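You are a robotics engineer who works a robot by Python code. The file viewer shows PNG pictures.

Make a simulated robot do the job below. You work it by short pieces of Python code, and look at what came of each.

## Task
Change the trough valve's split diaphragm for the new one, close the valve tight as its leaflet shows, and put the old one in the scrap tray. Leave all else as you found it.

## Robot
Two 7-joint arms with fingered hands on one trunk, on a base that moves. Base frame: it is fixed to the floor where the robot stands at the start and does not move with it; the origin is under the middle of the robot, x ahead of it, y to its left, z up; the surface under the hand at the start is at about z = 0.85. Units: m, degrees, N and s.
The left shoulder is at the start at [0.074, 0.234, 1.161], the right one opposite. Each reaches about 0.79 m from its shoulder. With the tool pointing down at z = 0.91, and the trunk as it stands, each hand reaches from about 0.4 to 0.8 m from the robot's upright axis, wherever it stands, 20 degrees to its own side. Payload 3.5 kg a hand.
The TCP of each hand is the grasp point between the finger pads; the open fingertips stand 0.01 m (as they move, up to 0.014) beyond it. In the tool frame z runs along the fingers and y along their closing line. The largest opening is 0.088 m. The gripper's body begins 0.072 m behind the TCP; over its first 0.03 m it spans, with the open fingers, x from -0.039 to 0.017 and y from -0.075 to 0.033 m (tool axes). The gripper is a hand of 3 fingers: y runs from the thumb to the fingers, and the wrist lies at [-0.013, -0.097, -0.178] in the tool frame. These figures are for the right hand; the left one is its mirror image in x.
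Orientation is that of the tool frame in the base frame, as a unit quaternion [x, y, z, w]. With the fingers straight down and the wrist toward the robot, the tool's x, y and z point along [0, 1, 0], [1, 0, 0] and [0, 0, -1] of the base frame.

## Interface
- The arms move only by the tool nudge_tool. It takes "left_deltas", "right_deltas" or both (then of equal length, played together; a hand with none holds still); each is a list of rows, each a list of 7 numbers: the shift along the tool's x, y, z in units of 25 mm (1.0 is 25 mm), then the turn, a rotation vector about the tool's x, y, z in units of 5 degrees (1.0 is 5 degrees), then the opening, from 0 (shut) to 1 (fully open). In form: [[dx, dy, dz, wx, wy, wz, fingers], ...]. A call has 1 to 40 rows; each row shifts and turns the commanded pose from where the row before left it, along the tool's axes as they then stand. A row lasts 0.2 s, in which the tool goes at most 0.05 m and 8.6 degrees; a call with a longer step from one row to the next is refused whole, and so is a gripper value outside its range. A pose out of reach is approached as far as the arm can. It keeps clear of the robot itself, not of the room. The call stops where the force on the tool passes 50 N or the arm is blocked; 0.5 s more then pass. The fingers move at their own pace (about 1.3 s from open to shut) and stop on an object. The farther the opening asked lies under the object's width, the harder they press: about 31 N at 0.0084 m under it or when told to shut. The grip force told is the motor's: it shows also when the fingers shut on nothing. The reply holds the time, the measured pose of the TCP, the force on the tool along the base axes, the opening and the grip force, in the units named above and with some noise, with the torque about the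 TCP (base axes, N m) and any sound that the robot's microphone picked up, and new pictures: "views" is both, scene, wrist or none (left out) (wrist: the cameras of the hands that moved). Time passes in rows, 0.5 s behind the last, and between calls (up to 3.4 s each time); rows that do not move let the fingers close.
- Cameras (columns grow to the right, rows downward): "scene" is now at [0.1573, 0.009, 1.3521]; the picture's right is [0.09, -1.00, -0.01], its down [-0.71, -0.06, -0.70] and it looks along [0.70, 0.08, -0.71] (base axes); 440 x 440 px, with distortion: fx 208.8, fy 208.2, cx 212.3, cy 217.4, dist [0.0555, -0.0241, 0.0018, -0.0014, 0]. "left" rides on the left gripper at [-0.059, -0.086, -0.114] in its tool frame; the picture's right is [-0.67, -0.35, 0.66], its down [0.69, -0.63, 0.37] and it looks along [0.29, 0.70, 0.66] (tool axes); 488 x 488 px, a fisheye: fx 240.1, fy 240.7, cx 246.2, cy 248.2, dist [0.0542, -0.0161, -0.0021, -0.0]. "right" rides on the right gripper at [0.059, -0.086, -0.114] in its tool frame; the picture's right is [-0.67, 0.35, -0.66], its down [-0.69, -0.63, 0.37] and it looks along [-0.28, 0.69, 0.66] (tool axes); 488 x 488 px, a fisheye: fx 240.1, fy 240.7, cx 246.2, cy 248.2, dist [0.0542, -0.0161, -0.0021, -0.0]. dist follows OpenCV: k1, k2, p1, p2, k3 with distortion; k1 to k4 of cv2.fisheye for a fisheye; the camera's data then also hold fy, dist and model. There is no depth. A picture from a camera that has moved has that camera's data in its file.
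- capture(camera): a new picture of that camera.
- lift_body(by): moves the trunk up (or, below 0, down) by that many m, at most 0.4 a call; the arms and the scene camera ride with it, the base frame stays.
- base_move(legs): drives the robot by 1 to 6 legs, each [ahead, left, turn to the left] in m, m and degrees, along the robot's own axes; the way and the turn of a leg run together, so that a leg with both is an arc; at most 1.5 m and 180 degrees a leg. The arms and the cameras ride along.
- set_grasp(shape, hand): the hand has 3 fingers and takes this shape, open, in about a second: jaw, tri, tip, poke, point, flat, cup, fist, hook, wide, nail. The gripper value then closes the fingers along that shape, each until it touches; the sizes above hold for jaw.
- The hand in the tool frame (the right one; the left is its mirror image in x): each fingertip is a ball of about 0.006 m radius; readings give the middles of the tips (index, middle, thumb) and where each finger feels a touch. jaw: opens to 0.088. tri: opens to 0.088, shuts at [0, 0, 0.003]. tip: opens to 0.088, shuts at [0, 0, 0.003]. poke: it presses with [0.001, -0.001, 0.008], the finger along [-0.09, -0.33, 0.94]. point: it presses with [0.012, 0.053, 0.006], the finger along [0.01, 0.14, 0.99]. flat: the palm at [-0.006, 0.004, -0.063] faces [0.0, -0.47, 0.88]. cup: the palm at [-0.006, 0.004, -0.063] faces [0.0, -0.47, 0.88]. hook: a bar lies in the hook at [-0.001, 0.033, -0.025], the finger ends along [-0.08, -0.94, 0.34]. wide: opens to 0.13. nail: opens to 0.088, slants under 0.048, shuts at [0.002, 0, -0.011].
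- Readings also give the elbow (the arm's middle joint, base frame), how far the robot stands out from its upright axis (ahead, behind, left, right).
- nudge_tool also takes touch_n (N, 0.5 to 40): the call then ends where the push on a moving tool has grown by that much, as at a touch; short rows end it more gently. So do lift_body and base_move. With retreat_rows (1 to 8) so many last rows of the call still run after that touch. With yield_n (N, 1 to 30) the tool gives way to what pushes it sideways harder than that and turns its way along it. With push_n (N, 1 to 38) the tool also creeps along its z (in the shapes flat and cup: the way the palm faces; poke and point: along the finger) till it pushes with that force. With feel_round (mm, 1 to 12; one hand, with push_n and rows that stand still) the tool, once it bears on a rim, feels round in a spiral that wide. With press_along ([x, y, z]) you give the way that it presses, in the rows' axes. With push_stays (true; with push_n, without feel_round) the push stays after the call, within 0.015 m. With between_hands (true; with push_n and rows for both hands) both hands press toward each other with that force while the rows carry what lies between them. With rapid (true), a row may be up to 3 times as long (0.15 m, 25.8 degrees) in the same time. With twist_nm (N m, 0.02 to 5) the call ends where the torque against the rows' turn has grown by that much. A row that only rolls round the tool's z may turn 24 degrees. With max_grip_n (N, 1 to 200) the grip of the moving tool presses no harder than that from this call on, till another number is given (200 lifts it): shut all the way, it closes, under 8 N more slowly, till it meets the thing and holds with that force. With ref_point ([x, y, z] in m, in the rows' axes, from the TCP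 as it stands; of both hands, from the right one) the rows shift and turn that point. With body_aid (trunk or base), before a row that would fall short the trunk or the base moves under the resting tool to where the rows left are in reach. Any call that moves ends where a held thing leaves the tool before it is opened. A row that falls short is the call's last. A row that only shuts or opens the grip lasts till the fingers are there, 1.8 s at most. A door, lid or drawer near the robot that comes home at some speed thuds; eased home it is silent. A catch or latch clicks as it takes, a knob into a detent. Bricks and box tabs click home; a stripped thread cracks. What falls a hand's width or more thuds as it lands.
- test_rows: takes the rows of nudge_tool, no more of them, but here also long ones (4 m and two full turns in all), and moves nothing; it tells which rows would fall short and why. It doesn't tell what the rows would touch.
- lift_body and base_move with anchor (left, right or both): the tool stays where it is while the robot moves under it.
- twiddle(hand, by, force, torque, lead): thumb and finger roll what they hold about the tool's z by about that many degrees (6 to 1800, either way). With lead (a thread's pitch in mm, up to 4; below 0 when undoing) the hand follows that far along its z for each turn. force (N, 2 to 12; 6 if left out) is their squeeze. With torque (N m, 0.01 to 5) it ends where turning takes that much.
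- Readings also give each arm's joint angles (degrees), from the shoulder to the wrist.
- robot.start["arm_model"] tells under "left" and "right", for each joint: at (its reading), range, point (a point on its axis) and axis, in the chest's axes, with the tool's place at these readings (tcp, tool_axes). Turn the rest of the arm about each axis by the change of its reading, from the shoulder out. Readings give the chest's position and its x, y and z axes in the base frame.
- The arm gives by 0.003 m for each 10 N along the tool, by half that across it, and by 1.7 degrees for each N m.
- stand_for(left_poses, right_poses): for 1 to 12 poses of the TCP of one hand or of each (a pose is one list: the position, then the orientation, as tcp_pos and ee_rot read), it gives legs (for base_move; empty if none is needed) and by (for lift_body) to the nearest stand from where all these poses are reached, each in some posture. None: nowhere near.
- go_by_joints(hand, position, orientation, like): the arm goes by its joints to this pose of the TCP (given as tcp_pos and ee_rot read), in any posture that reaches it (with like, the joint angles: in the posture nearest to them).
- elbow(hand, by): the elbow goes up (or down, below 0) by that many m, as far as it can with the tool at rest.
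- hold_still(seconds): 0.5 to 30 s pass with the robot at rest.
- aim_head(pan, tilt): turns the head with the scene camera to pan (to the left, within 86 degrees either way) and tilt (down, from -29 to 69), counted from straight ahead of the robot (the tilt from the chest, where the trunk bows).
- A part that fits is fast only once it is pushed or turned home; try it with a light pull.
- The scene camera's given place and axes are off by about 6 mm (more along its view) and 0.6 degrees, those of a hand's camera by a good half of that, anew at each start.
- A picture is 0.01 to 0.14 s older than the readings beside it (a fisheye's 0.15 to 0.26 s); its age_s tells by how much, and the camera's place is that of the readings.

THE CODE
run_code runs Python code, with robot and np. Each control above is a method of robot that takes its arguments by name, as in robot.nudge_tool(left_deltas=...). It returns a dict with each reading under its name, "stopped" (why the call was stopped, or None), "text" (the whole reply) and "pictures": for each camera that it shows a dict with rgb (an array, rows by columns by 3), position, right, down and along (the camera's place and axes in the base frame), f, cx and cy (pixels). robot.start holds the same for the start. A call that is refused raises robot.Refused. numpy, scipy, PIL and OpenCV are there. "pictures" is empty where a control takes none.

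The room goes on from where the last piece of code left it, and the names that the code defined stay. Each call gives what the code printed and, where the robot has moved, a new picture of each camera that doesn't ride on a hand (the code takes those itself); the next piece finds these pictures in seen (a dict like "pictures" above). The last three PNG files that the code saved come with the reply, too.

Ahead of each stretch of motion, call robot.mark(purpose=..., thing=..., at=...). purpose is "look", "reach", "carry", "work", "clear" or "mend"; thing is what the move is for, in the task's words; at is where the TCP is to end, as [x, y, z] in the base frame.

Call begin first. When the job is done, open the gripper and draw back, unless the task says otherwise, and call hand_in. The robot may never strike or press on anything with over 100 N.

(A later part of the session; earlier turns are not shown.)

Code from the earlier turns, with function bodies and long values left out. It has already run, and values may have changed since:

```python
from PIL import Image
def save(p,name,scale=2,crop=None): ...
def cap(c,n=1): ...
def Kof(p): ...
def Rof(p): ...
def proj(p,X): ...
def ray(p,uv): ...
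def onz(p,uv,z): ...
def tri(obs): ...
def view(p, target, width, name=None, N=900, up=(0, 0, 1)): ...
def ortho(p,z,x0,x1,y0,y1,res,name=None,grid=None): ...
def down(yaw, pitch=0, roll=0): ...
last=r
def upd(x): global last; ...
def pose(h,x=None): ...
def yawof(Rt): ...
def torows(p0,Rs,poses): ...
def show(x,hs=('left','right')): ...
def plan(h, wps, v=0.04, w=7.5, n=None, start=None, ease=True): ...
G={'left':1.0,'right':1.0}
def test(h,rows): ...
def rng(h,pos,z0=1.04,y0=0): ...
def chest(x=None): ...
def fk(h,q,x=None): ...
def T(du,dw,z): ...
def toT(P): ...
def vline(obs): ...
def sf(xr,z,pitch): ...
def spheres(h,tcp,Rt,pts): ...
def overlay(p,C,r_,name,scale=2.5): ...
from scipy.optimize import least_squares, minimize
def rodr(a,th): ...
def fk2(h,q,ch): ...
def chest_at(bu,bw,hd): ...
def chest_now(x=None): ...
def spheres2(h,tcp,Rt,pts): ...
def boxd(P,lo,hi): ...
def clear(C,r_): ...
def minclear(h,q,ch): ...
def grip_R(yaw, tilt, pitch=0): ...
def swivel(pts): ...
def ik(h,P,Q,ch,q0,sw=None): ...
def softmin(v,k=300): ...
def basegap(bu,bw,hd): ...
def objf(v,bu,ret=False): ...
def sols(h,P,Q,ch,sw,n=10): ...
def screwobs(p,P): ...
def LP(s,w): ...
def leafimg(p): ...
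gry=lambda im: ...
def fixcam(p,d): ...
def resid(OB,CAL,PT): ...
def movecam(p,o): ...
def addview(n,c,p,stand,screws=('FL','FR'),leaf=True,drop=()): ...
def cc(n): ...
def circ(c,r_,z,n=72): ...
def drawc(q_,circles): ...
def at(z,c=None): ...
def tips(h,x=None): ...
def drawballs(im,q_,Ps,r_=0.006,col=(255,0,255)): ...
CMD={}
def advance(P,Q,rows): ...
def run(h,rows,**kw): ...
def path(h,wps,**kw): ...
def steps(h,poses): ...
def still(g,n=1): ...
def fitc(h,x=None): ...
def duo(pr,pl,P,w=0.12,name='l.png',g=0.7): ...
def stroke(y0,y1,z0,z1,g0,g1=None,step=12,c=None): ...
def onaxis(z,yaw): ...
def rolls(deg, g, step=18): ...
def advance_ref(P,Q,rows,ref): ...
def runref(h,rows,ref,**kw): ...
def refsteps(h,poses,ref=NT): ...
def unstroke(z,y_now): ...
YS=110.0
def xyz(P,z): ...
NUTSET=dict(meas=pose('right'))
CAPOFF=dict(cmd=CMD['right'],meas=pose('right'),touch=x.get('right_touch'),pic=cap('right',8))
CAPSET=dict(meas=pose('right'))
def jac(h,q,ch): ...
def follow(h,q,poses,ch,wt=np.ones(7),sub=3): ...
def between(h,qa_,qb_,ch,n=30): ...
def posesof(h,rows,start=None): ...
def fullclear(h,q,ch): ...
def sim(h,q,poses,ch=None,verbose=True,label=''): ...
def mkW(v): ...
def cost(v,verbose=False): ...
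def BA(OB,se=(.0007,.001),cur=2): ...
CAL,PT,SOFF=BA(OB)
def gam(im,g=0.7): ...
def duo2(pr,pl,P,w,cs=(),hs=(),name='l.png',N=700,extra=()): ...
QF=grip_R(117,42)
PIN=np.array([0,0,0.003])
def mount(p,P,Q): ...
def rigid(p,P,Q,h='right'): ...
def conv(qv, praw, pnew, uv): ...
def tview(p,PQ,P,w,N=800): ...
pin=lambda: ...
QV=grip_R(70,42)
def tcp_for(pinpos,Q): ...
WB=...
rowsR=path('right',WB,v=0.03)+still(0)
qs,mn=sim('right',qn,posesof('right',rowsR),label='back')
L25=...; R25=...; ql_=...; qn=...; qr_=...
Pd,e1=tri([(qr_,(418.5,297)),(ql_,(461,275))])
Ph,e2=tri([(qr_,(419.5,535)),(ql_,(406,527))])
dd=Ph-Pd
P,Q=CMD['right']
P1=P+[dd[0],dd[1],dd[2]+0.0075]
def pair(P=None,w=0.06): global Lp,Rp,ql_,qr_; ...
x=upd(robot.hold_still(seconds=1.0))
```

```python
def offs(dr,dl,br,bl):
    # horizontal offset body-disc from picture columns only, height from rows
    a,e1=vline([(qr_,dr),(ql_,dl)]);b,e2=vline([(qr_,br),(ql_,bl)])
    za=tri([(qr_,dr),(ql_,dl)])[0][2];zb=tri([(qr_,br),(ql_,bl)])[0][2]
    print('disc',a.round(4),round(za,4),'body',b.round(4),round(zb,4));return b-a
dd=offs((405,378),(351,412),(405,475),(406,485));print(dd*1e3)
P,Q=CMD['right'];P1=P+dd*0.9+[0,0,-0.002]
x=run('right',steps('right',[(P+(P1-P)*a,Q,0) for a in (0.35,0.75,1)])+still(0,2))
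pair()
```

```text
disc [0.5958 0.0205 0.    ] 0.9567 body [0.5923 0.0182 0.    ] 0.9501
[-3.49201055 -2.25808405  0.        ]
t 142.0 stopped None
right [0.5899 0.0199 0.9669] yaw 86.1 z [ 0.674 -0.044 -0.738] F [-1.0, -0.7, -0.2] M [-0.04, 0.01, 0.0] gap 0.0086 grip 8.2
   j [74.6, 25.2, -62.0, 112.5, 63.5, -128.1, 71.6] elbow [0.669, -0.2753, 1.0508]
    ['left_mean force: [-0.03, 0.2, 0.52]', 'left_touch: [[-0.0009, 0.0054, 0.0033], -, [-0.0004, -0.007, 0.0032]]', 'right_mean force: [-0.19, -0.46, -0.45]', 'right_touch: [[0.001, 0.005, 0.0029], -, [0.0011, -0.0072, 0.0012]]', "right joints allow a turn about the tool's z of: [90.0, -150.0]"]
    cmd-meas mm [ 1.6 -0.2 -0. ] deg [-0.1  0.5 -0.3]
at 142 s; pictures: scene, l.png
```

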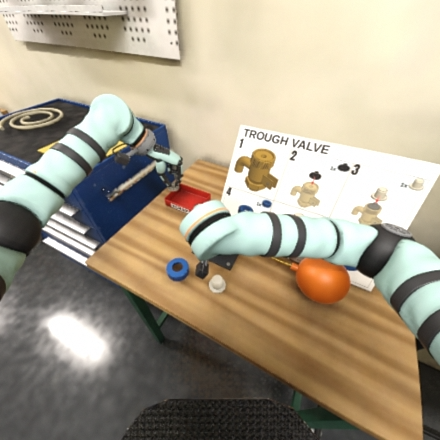

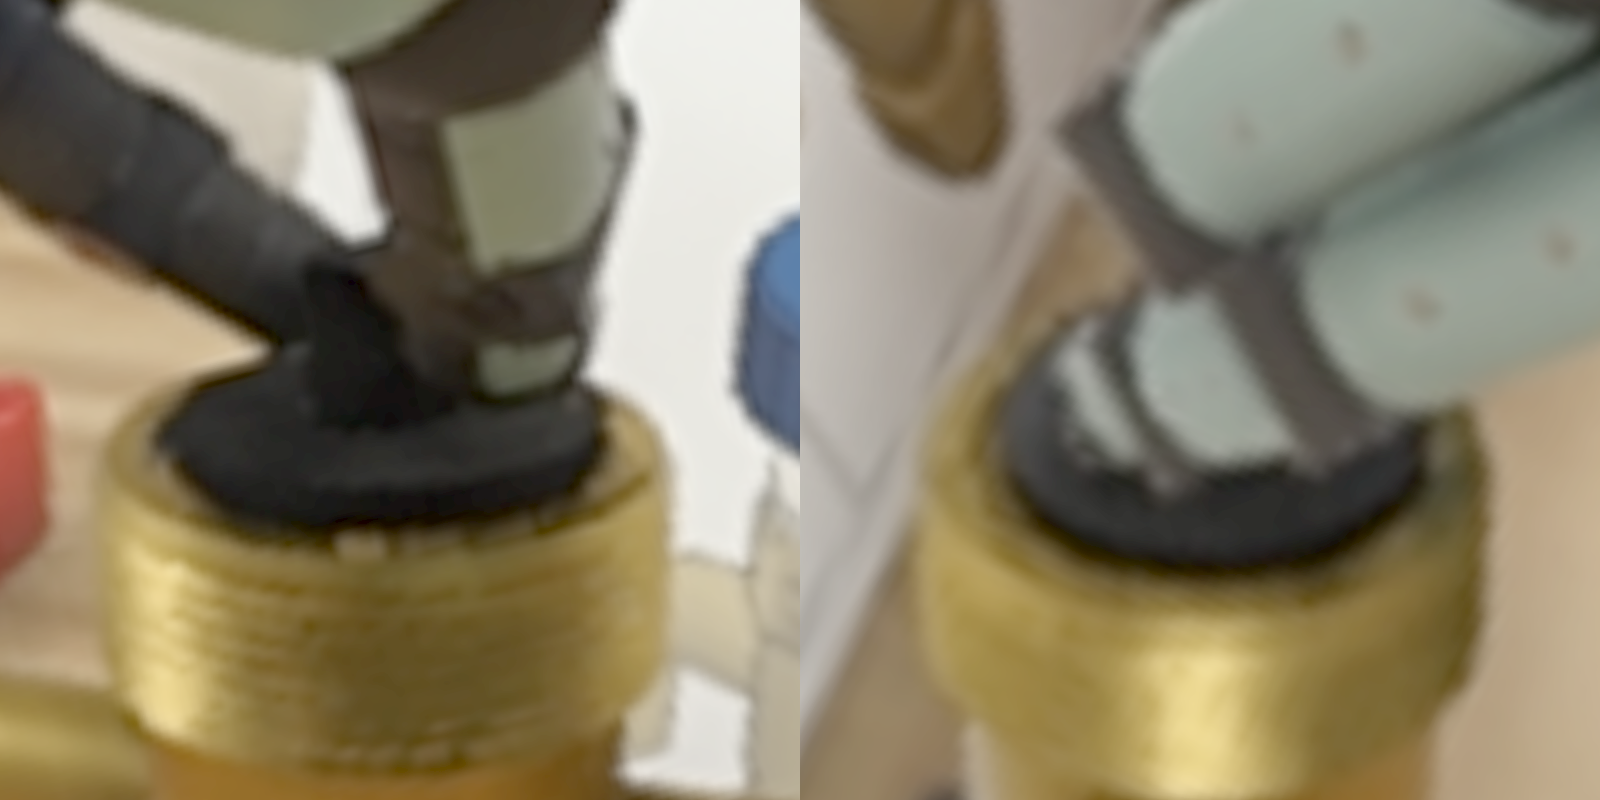

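```python
P,Q=CMD['right'];PB=(P.copy(),Q)
x=run('right',steps('right',[(P+[0.0001,0.0001,-dz],Q,0) for dz in (0.001,0.002,0.003,0.004,0.005,0.006)])+still(0,2),touch_n=2.5)
pair()
```

```text
t 143.5 stopped stopped in row 5 (right hand): the force on the tool changed by as much as was asked; the commanded pose now lies on the row's line, as far along as the tool got
right [0.5904 0.0211 0.9646] yaw 86.1 z [ 0.674 -0.044 -0.738] F [0.5, 0.1, 1.1] M [0.03, -0.01, 0.0] gap 0.0086 grip 7.9
   j [74.5, 25.1, -62.1, 112.3, 63.2, -127.8, 71.5] elbow [0.6664, -0.2723, 1.0496]
    ['left_touch: [[-0.0007, 0.0056, 0.0029], -, [-0.0004, -0.0067, 0.0035]]', 'right_touch: [[0.0011, 0.0041, 0.0032], -, [0.0011, -0.0076, 0.0017]]', "right joints allow a turn about the tool's z of: [90.0, -140.0]", "stopped in row 5 (right hand): the force on the tool changed by as much as was asked; the commanded pose now lies on the row's line, as far along as the tool got"]
    cmd-meas mm [0. 0. 0.] deg [0. 0. 0.]
at 144 s; pictures: scene, l.png
```

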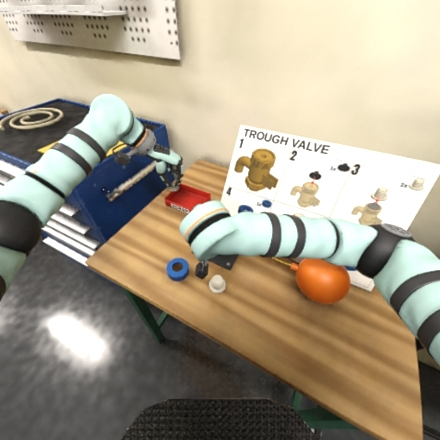

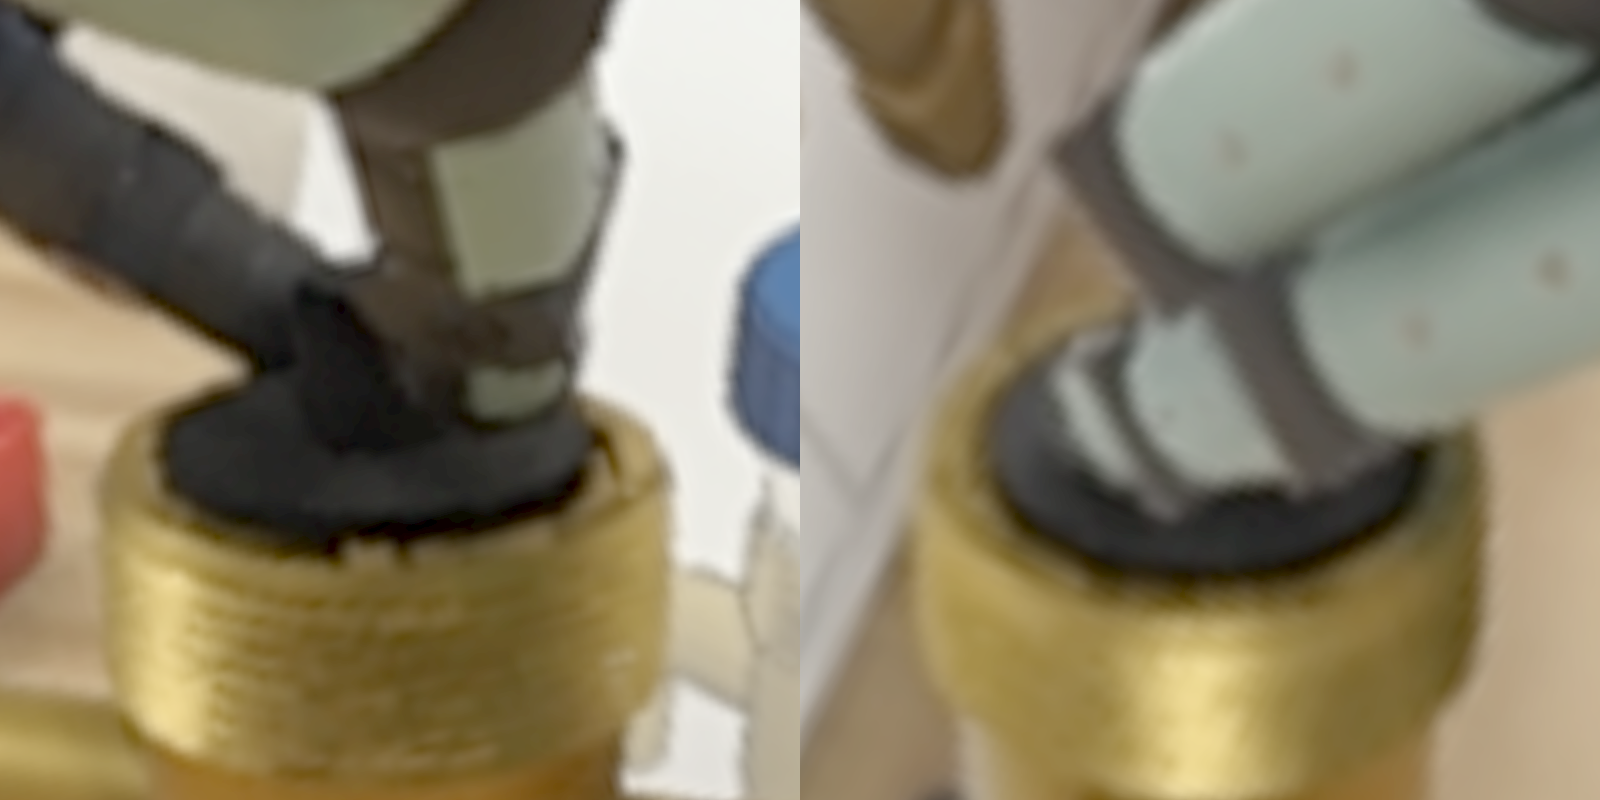

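```python
P,Q=CMD['right']
robot.mark(purpose='clear',thing='new diaphragm',at=list(P+[0,0,0.04]))
rows=still(0.3)+path('right',[(P+[0,0,0.015],Q,0.3),(P+[-0.006,-0.004,0.045],grip_R(76,32),0.4)],v=0.015,w=5)+still(0.4)
x=run('right',rows)
pair(at(0.956),0.06)
```

```text
t 146.3 stopped None
right [0.5858 0.0153 1.0109] yaw 91.7 z [ 0.525  0.017 -0.851] F [-0.3, -0.3, 0.2] M [0.01, -0.01, 0.0] gap 0.0339 grip 0.1
   j [76.0, 29.6, -51.6, 115.9, 75.1, -122.1, 65.1] elbow [0.6823, -0.2866, 1.0667]
    ['left_touch: [[-0.0015, 0.005, 0.0028], -, [0.0004, -0.0061, 0.0028]]', "right joints allow a turn about the tool's z of: [40.0, -130.0]"]
    cmd-meas mm [-1.4  1.8 -1.3] deg [-0.1 -0.3  0.1]
at 146 s; pictures: scene, l.png
```

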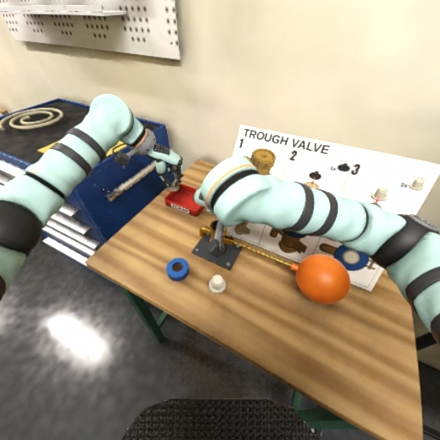

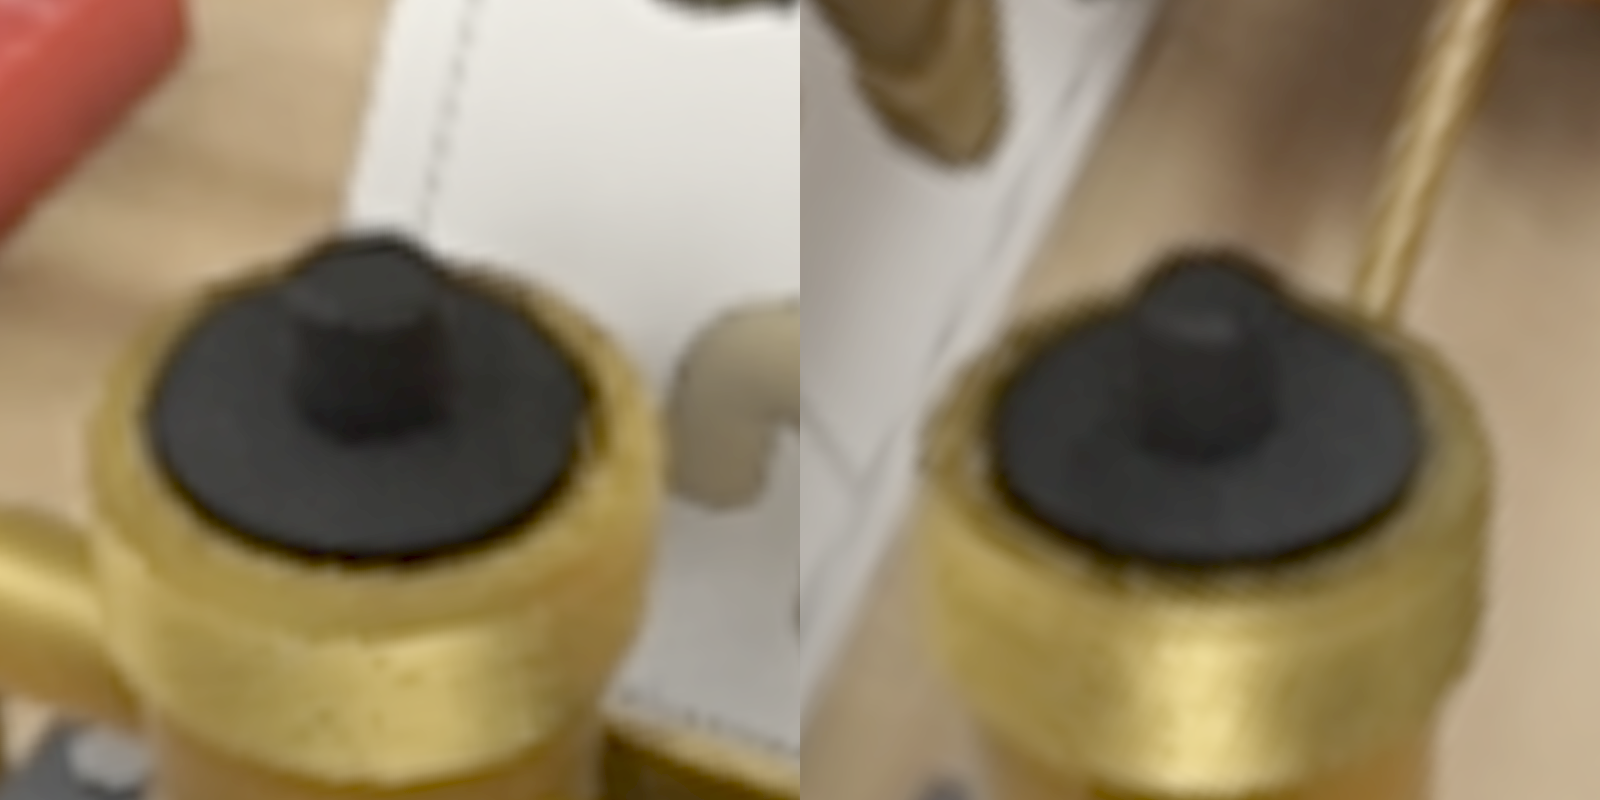

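```python
qn=np.array(x['right_joint angles']);chn=chest_now();print('sw',swivel(fk2('right',qn,chn)[2]))
PCAP=CAPSET['meas'][0].copy()
def capway(start): return plan('right',[(T(-0.07,-0.03,0.99),down(YS-4),0.6),(xyz(PCAP,0.915),down(YS),0.55)],start=start,v=0.028)
for sw in (None,-75,-85):
    q_=qn if sw is None else ik('right',*CMD['right'],chn,qn,sw)[0]
    rw=capway((*CMD['right'],1.0));ps=posesof('right',rw)+[(xyz(PCAP,z),down(YS)) for z in (0.9,0.885,0.872)]
    print(fk2('right',q_,chn)[2][3][2]-fk2('right',qn,chn)[2][3][2]);qs,_=sim('right',q_,ps,label=str(sw))
    ps=[(xyz(NUTSET['meas'][0],z),down(YS)) for z in (0.87,0.865)];sim('right',qs[-1],between('right',qs[-1],ik('right',*ps[-1],chn,qs[-1])[0],chn),label='  nut')
```

```text
sw -66.82412622578661
0.0
None {'leaf': (0.084, 7), 'wedge': (0.084, 7), 'wall': (0.342, 2), 'post': (0.11, 9), 'coat': (0.122, 11), 'table': (0.029, 11), 'ball': (0.012, 11)} lim 21 sw -47 [ 44.  29. -42. 120.  78. -96.  35.] min|q6| 96
  nut {'leaf': (0.093, 1), 'wedge': (0.094, 4), 'wall': (0.406, 0), 'post': (0.117, 0), 'coat': (0.123, 0), 'table': (0.022, 14), 'ball': (-0.014, 14)} lim 24 sw -43 [ 54.  13. -46.  99.  70. -91.  32.] min|q6| 91
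0.030981733335136985
-75 {'leaf': (0.084, 8), 'wedge': (0.083, 9), 'wall': (0.331, 2), 'post': (0.09, 9), 'coat': (0.115, 11), 'table': (0.029, 11), 'ball': (0.019, 11)} lim 21 sw -57 [ 50.  35. -49. 121.  77. -87.  37.] min|q6| 87
  nut {'leaf': (0.086, 2), 'wedge': (0.085, 2), 'wall': (0.38, 0), 'post': (0.095, 0), 'coat': (0.119, 0), 'table': (0.022, 14), 'ball': (-0.012, 14)} lim 24 sw -53 [ 59.  18. -53.  99.  72. -85.  35.] min|q6| 85
0.07178839205267362
-85 {'leaf': (0.088, 10), 'wedge': (0.084, 10), 'wall': (0.323, 3), 'post': (0.076, 10), 'coat': (0.111, 11), 'table': (0.029, 11), 'ball': (0.035, 11)} lim 21 sw -69 [ 58.  41. -58. 121.  76. -77.  40.] min|q6| 77
  nut {'leaf': (0.083, 3), 'wedge': (0.083, 1), 'wall': (0.354, 0), 'post': (0.079, 0), 'coat': (0.115, 0), 'table': (0.022, 14), 'ball': (0.008, 14)} lim 24 sw -64 [ 66.  23. -61.  99.  73. -76.  38.] min|q6| 76
at 146 s; pictures: none, as the robot has not moved
```

```python
q_=ik('right',*CMD['right'],chn,qn,-101)[0];dz=fk2('right',q_,chn)[2][3][2]-fk2('right',qn,chn)[2][3][2]
cl=[min(fullclear('right',ik('right',*CMD['right'],chn,qn,s_)[0],chn).values()) for s_ in (-70,-80,-90,-101)]
ps=posesof('right',capway((*CMD['right'],1.0)))+[(xyz(PCAP,z),down(YS)) for z in (0.9,0.885,0.872)]
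qs,mn=sim('right',q_,ps);print(dz,cl)
if min(cl)>0.04 and mn['ball'][0]>0.045 and mn['post'][0]>0.04:
    robot.mark(purpose='reach',thing='white cap of the valve',at=list(PCAP))
    x=upd(robot.elbow(hand='right',by=float(dz)));x=upd(robot.set_grasp(shape='jaw',hand='right'));G['right']=1.0;show(x,('right',))
    qn=np.array(x['right_joint angles']);chn=chest_now();print('sw',swivel(fk2('right',qn,chn)[2]))
    rows=capway((*CMD['right'],1.0))+still(0.55)
    qs,mn=sim('right',qn,posesof('right',rows)+[(xyz(PCAP,z),down(YS)) for z in (0.9,0.885,0.872)])
    if mn['ball'][0]>0.04:
        x=run('right',rows,max_grip_n=12)
        R26=cap('right',8);qr_=tview(R26,pose('right'),xyz(PCAP,0.87),0.1)
        cc_=PCAP+down(YS).apply([-0.0023,0,0])
        Image.fromarray(drawballs(drawc(qr_,[(cc_,0.0125,0.8835,(0,255,0)),(cc_,0.021,0.8535,(255,0,0))]),qr_,tips('right'))).save('l.png')
```

```text
{'leaf': (0.097, 11), 'wedge': (0.095, 11), 'wall': (0.319, 6), 'post': (0.073, 9), 'coat': (0.119, 11), 'table': (0.029, 11), 'ball': (0.063, 11)} lim 20 sw -86 [ 73.  47. -75. 121.  72. -61.  45.] min|q6| 61
0.1383660977563972 [0.08021401770093772, 0.11673758156267802, 0.11738551589399128, 0.11738551714644511]
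t 148.4 stopped None
right [0.586  0.0152 1.0108] yaw 91.7 z [ 0.527  0.017 -0.85 ] F [1.0, -0.3, -0.5] M [-0.01, 0.01, -0.01] gap 0.0793 grip 0.0
   j [101.6, 41.4, -80.4, 116.5, 76.5, -94.2, 73.8] elbow [0.6979, -0.2969, 1.21]
sw -100.61877959114125
 {'leaf': (0.099, 12), 'wedge': (0.096, 12), 'wall': (0.32, 6), 'post': (0.072, 9), 'coat': (0.118, 12), 'table': (0.029, 12), 'ball': (0.063, 12)} lim 20 sw -86 [ 72.  47. -75. 121.  72. -61.  45.] min|q6| 61
t 151.2 stopped None
right [ 0.507  -0.0541  0.9148] yaw 109.5 z [-0.004 -0.001 -1.   ] F [0.3, -0.5, -0.4] M [0.02, 0.01, 0.0] gap 0.0485 grip 0.1
   j [77.9, 49.8, -72.4, 124.7, 79.0, -63.8, 48.0] elbow [0.7277, -0.3719, 1.1121]
    ['left_touch: [[-0.0009, 0.0053, 0.003], -, [-0.0001, -0.0067, 0.0023]]', "right joints allow a turn about the tool's z of: [80.0, -120.0]"]
    cmd-meas mm [0.9 0.6 0.2] deg [ 0.  -0.2  0.5]
at 151 s; pictures: scene, l.png
```

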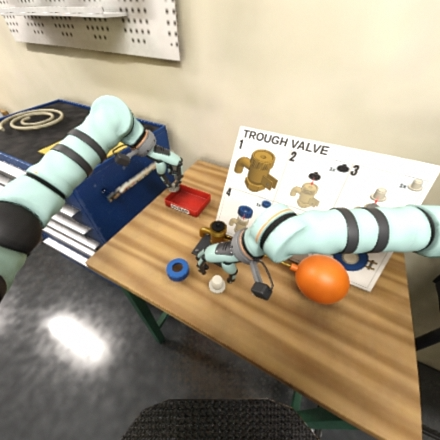

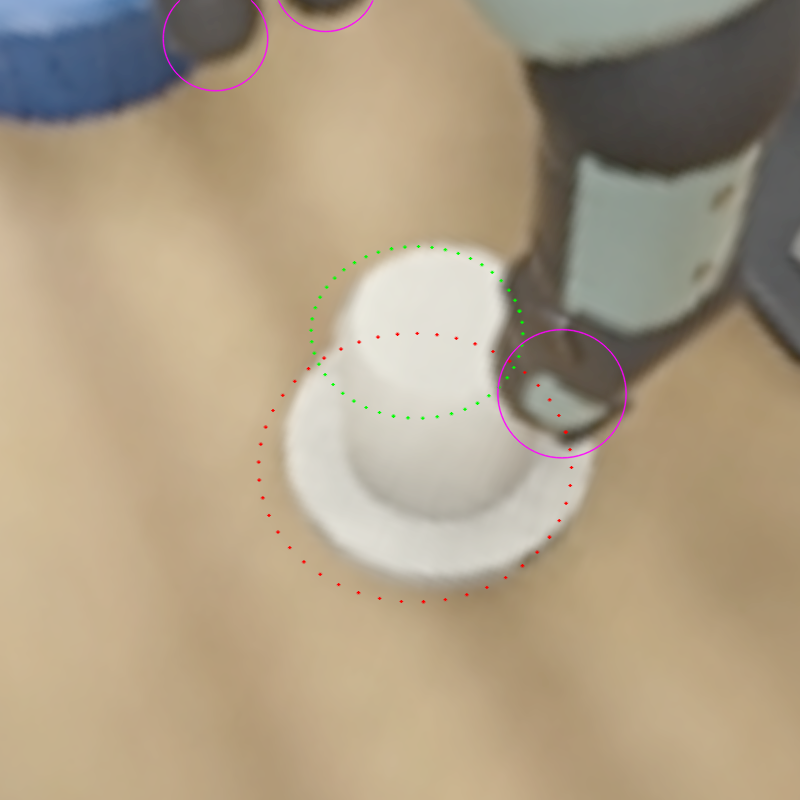

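```python
cpos=onz(qr_,(438,449),0.8535);print(cpos,cc_)
dd=xyz(cpos-cc_,0)*0.85
P,Q=CMD['right'];P1=xyz(PCAP,0.8722)+dd+(P-pose('right')[0])*[1,1,0]
rows=path('right',[(xyz(P1,0.895),Q,0.5),(P1,Q,0.45)],v=0.013)+still(0.1)+still(0.1,2)
x=run('right',rows,max_grip_n=12);print(fitc('right'),x['right_fingertips'])
R27=cap('right',8);qr_=tview(R27,pose('right'),pose('right')[0],0.08,N=600)
qo_=tview(CAPOFF['pic'],CAPOFF['meas'],CAPOFF['meas'][0],0.08,N=600)
Image.fromarray(np.hstack([qr_['rgb'],qo_['rgb']])).save('l.png')
```

```text
[ 0.51353103 -0.0517386   0.8535    ] [ 0.51006129 -0.05271335  0.8717    ]
t 153.9 stopped None
right [ 0.5135 -0.0529  0.8724] yaw 109.5 z [-0.004 -0.001 -1.   ] F [-0.3, -0.5, -1.1] M [0.01, 0.02, -0.03] gap 0.0228 grip 8.3
   j [72.4, 47.9, -74.2, 121.3, 72.6, -60.8, 44.9] elbow [0.722, -0.3715, 1.0795]
    ['left_mean force: [-0.15, -0.14, -0.21]', 'left_touch: [[-0.0017, 0.005, 0.0029], -, [0.0001, -0.0058, 0.0024]]', 'right_mean force: [0.32, 0.18, 0.11]', 'right_touch: [[0.004, 0.0123, 0.0036], [-0.0074, 0.0123, 0.0026], [-0.0002, -0.0117, 0.0021]]', "right joints allow a turn about the tool's z of: [80.0, -270.0]"]
    cmd-meas mm [-1.8  0.8 -0.2] deg [ 0.  -0.2  0.5]
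(array([-0.0017,  0.0009]), 0.0127, array([ 0.5148, -0.0515,  0.8696])) [[0.0048, 0.0161, 0.0027], [-0.0091, 0.0176, 0.0028], [0.0, -0.0166, 0.0023]]
at 154 s; pictures: scene, l.png
```

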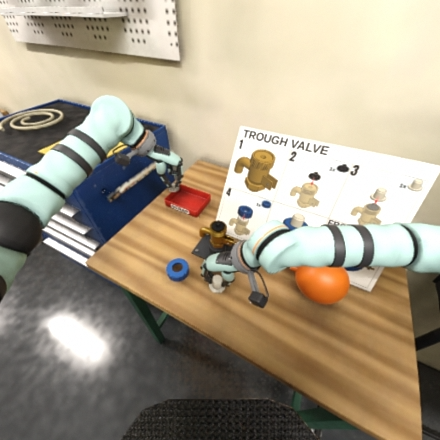

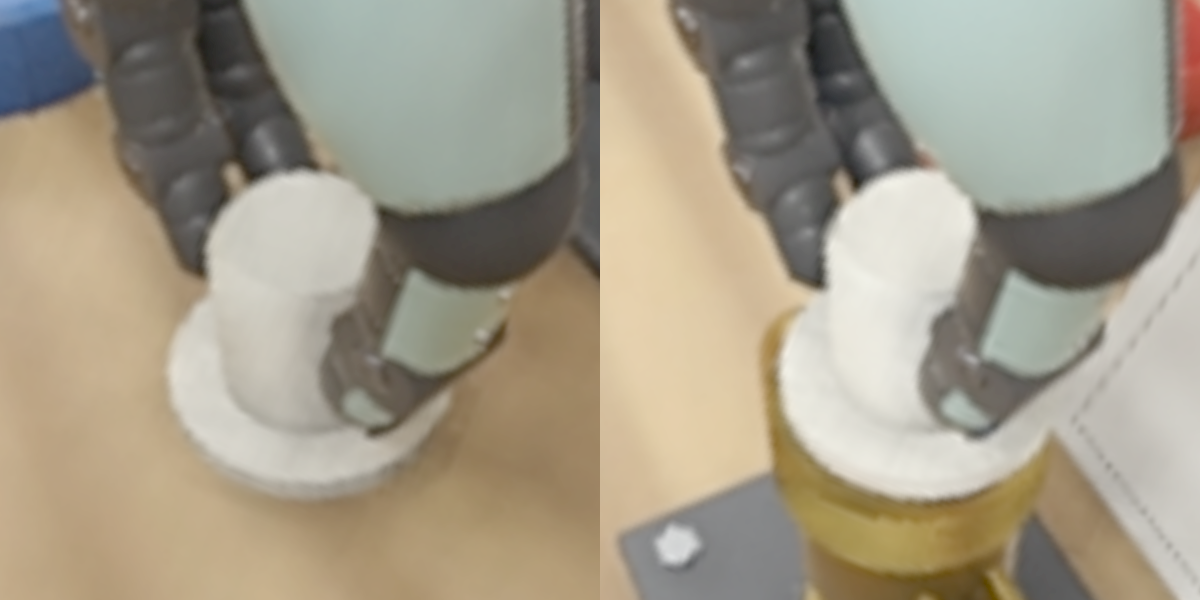

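```python
P,Q=CMD['right'];QC=down(YS)
PC=at(0.993)-QC.apply([-0.0017,0.0008,0])
robot.mark(purpose='carry',thing='white cap of the valve',at=list(xyz(PC,0.977)))
rows=path('right',[(xyz(P,0.93),QC,0.1),(xyz(0.8*P+0.2*PC,0.995),QC,0.1),(xyz(0.15*P+0.85*PC,1.012),QC,0.1),(xyz(PC,1.004),QC,0.1),(PC,QC,0.1)],v=0.025)+still(0.1,2)
qn=np.array(last['right_joint angles']);sim('right',qn,posesof('right',rows))
x=run('right',rows)
pair(at(0.963),0.07)
```

```text
{'leaf': (0.101, 0), 'wedge': (0.098, 0), 'wall': (0.321, 4), 'post': (0.071, 2), 'coat': (0.117, 0), 'table': (0.036, 0), 'ball': (0.068, 0)} lim 20 sw -87 [ 87.  48. -67. 100. 105. -66.  22.] min|q6| 61
t 157.0 stopped None
right [0.5933 0.0157 0.9925] yaw 109.9 z [-0.008 -0.001 -1.   ] F [-0.8, 0.1, -0.8] M [0.02, 0.03, 0.0] gap 0.0205 grip 8.8
   j [87.3, 48.8, -66.5, 101.3, 105.4, -65.9, 23.0] elbow [0.725, -0.3471, 1.1543]
    ['left_mean force: [-0.22, 0.05, -0.24]', 'left_touch: [[0.0001, 0.0073, 0.0045], -, [-0.0003, -0.0049, 0.0026]]', 'right_mean force: [0.15, -0.11, -0.18]', 'right_touch: [[0.004, 0.0117, 0.0029], [-0.0087, 0.0122, 0.003], [-0.001, -0.0118, 0.0012]]', "right joints allow a turn about the tool's z of: [140.0, -80.0]"]
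    cmd-meas mm [-2.1  1.8  0.5] deg [ 0.1 -0.5  0.1]
at 157 s; pictures: scene, l.png
```

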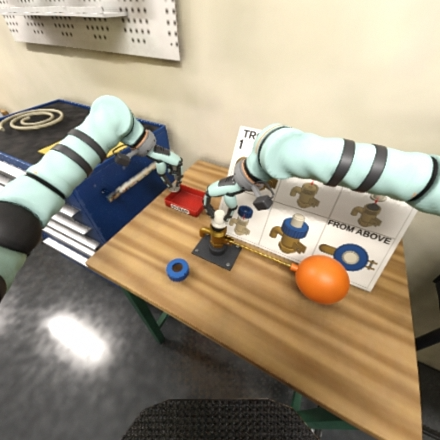

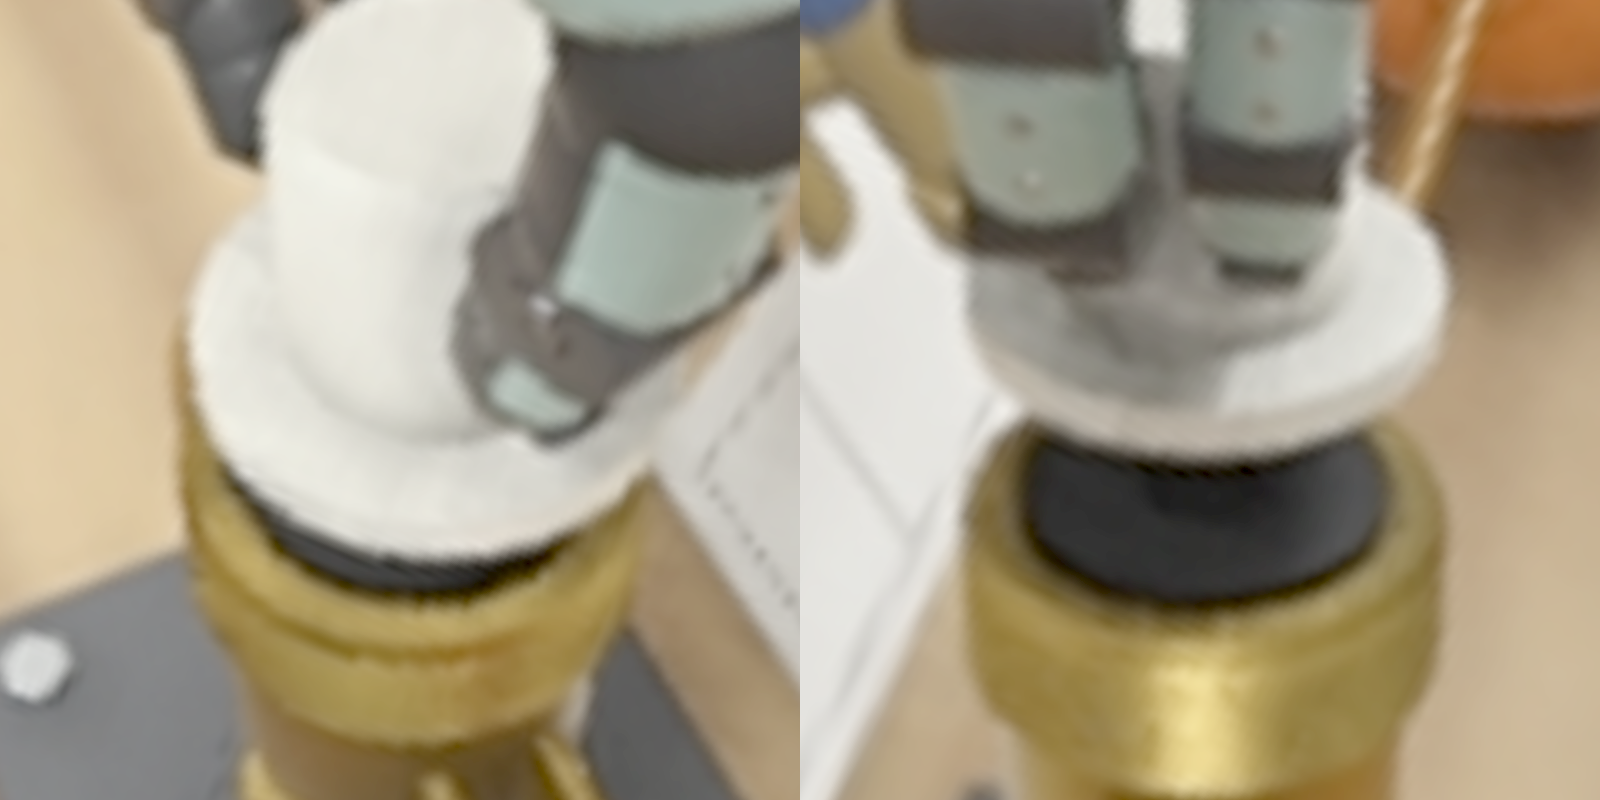

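```python
def ang(qv,uv):
    v=ray(qv,uv);return v
def fitcyl(obs,r0,x0):
    # obs: (view,uv,side) silhouette extremes of a level circle; returns centre xy and r
    def f(v):
        o=[]
        for qv,uv,s in obs:
            d=ray(qv,uv);n=np.array([d[1],-d[0]]);n/=np.linalg.norm(n)
            o.append((n@(qv['position'][:2]-v[:2])-s*v[2])*1e3)
        return o+[(v[2]-r0)*300]
    s=least_squares(f,[*x0[:2],r0],x_scale=1e-3);return s.x.round(4),np.round(s.fun,2)
def fitcirc(obs,x0,r0,wr=100,wz=0):
    # obs: (view,uv) points on one level circle
    def f(v):
        return [(np.linalg.norm(onz(qv,uv,v[2])[:2]-v[:2])-v[3])*1e3 for qv,uv in obs]+[(v[3]-r0)*wr,(v[2]-x0[2])*wz]
    s=least_squares(f,[*x0,r0],x_scale=1e-3);return s.x.round(4),np.round(s.fun,2)
fl,e=fitcirc([(qr_,(188,345)),(qr_,(220,250)),(qr_,(240,465)),(qr_,(420,540)),(qr_,(600,488)),(ql_,(166,285)),(ql_,(651,275)),(ql_,(405,415)),(ql_,(600,200)),(ql_,(250,380)),(ql_,(580,372))],at(0.974),0.0202);print('flange',fl,e)
bo,e=fitcirc([(qr_,(175,420)),(qr_,(230,590)),(qr_,(412,658)),(qr_,(590,585)),(ql_,(165,520)),(ql_,(647,515)),(ql_,(405,655)),(ql_,(600,432)),(ql_,(215,432))],at(0.952),0.021);print('body',bo,e)
ims=[drawc(q_,[(fl,fl[3],fl[2],(0,160,0)),(bo,bo[3],bo[2],(255,0,0))]) for q_ in (qr_,ql_)]
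Image.fromarray(np.hstack(ims)).save('l.png');print((bo-fl)*1e3)
```

```text
flange [0.5938 0.0164 0.9743 0.0204] [-1.23 -0.78 -1.32 -0.79 -0.04 -0.25  1.16  1.    1.45  0.07  0.74  0.02  0.  ]
body [0.592  0.0196 0.9525 0.021 ] [-0.16 -1.22 -0.45  0.79  0.06  0.93  0.23  0.43 -0.61  0.    0.  ]
[ -1.8   3.2 -21.8   0.6]
at 157 s; pictures: l.png
```

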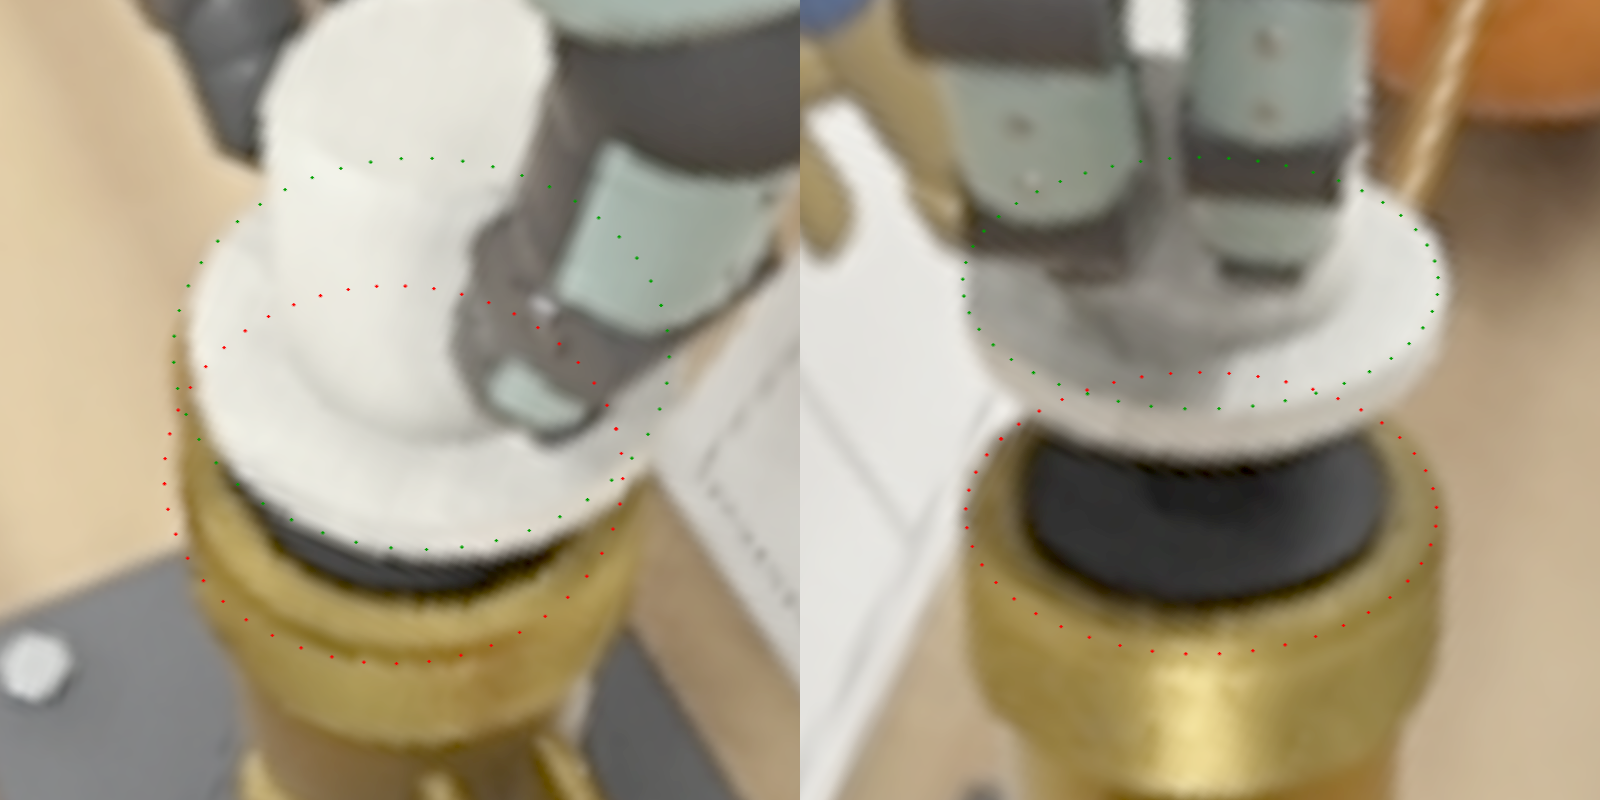

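```python
P,Q=CMD['right'];P1=P+[-0.0016,0.0027,0]
x=run('right',steps('right',[(P+(P1-P)*a+[0,0,-dz],Q,0.1) for a,dz in ((0.5,0.0005),(1,0.0015),(1,0.004),(1,0.007),(1,0.010),(1,0.0115))])+still(0.1,2),touch_n=3)
pair(at(0.958),0.07)
```

```text
t 158.7 stopped None
right [0.591  0.0177 0.982 ] yaw 109.9 z [-0.006 -0.003 -1.   ] F [0.5, -0.5, -0.7] M [0.0, -0.06, 0.01] gap 0.0205 grip 8.7
   j [86.4, 47.8, -66.9, 100.8, 103.9, -65.2, 22.9] elbow [0.7246, -0.3443, 1.1489]
    ['left_mean force: [0.31, -0.23, -0.04]', 'left_touch: [[-0.0011, 0.0056, 0.0026], -, [-0.0003, -0.0064, 0.0019]]', 'right_mean force: [-0.5, -0.35, 0.11]', 'right_touch: [[0.0039, 0.0114, 0.0032], [-0.0077, 0.0118, 0.0029], [-0.001, -0.0125, 0.0026]]', "right joints allow a turn about the tool's z of: [140.0, -90.0]"]
    cmd-meas mm [-1.4  2.5 -0.5] deg [ 0.2 -0.3  0.1]
at 159 s; pictures: scene, l.png
```

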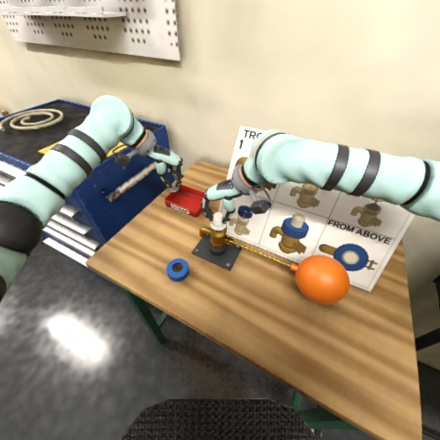

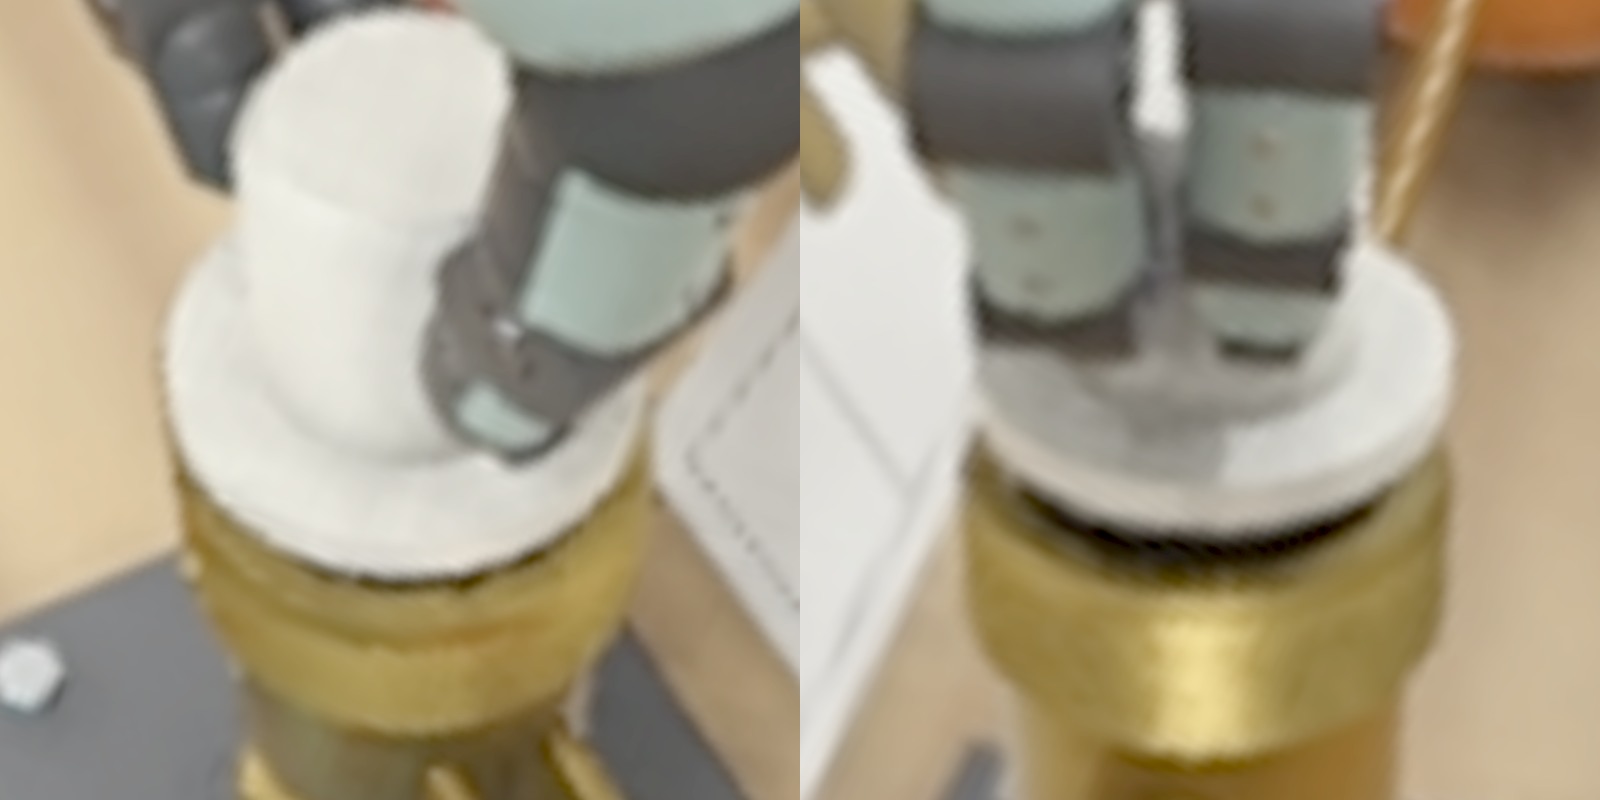

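```python
P,Q=CMD['right']
x=run('right',steps('right',[(P+[0.0004,0.0001,-dz],Q,0.1) for dz in (0.0015,0.003,0.0045,0.006,0.007,0.008,0.009,0.010)])+still(0.1,2),touch_n=3)
pair(at(0.958),0.07)
```

```text
t 160.5 stopped stopped in row 7 (right hand): the force on the tool changed by as much as was asked; the commanded pose now lies on the row's line, as far along as the tool got
right [0.5906 0.0185 0.9772] yaw 109.9 z [-0.006 -0.003 -1.   ] F [-0.5, -0.1, 0.3] M [0.01, -0.01, -0.02] gap 0.021 grip 11.9
   j [85.9, 47.4, -67.1, 100.5, 103.1, -64.7, 22.6] elbow [0.7233, -0.3439, 1.1469]
    ['left_touch: [[-0.001, 0.0062, 0.0031], -, [0.0005, -0.0063, 0.0018]]', 'right_touch: [[0.0037, 0.0121, 0.0032], [-0.0084, 0.012, 0.003], [-0.0012, -0.0121, 0.0022]]', "right joints allow a turn about the tool's z of: [130.0, -90.0]", "stopped in row 7 (right hand): the force on the tool changed by as much as was asked; the commanded pose now lies on the row's line, as far along as the tool got"]
    cmd-meas mm [0. 0. 0.] deg [0. 0. 0.]
at 161 s; pictures: scene, l.png
```

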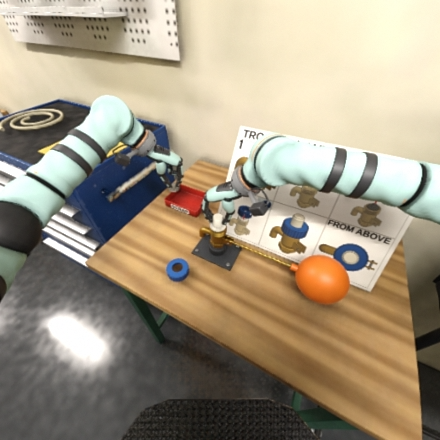

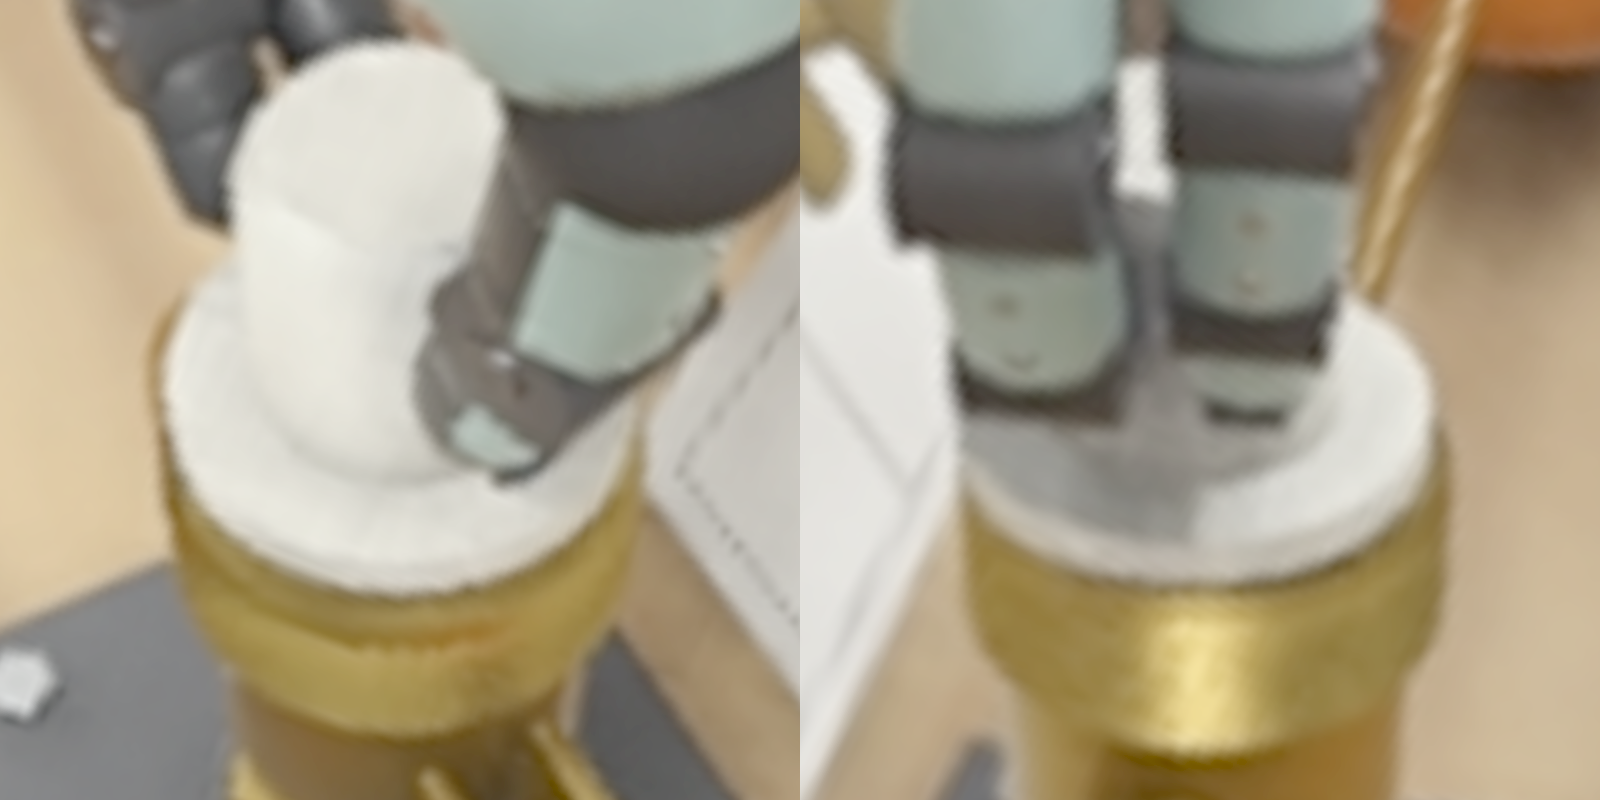

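```python
P,Q=CMD['right'];PN=NUTSET['meas'][0].copy()
robot.mark(purpose='reach',thing='ring nut',at=list(PN))
rows=still(0.5)+path('right',[(xyz(P,1.012),down(YS),0.6),(xyz(0.4*P+0.6*PN,1.005),down(YS),0.8),(xyz(PN,0.95),down(YS),0.88),(xyz(PN,0.905),down(YS),0.88)],v=0.028)+still(0.88)
qn=np.array(last['right_joint angles']);qs,mn=sim('right',qn,posesof('right',rows)+[(xyz(PN,0.88),down(YS)),(PN,down(YS))])
if mn['ball'][0]>0.035:
    x=run('right',rows,max_grip_n=200)
    R28=cap('right',8);L28=cap('left',12);qr_=tview(R28,pose('right'),xyz(PN,0.865),0.11)
    cn_=PN+down(YS).apply([-0.002,0,0])
    ql_=view(fixcam(L28,CAL['left']),at(0.965),0.07,None,N=800)
    Image.fromarray(np.hstack([drawballs(drawc(qr_,[(cn_,0.0276,0.872,(0,255,0)),(cn_,0.0276,0.8505,(255,0,0))]),qr_,tips('right')),gam(ql_['rgb'])])).save('l.png')
```

```text
{'leaf': (0.098, 0), 'wedge': (0.098, 0), 'wall': (0.321, 1), 'post': (0.097, 0), 'coat': (0.132, 0), 'table': (0.021, 12), 'ball': (0.066, 12)} lim 40 sw -86 [ 81.  29. -78. 100.  74. -58.  44.] min|q6| 58
t 164.2 stopped None
right [0.4656 0.0459 0.9047] yaw 109.9 z [ 0.002  0.    -1.   ] F [0.2, -0.8, -0.1] M [0.01, -0.03, 0.03] gap 0.078 grip 0.0
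   j [85.2, 30.6, -76.3, 103.2, 79.2, -61.5, 46.3] elbow [0.6818, -0.2742, 1.1104]
    ['left_touch: [[-0.0014, 0.005, 0.0031], -, [0.0001, -0.0059, 0.0019]]', "right joints allow a turn about the tool's z of: [90.0, -130.0]"]
    cmd-meas mm [1.7 0.5 0.3] deg [-0.   0.1  0.1]
at 164 s; pictures: scene, l.png
```

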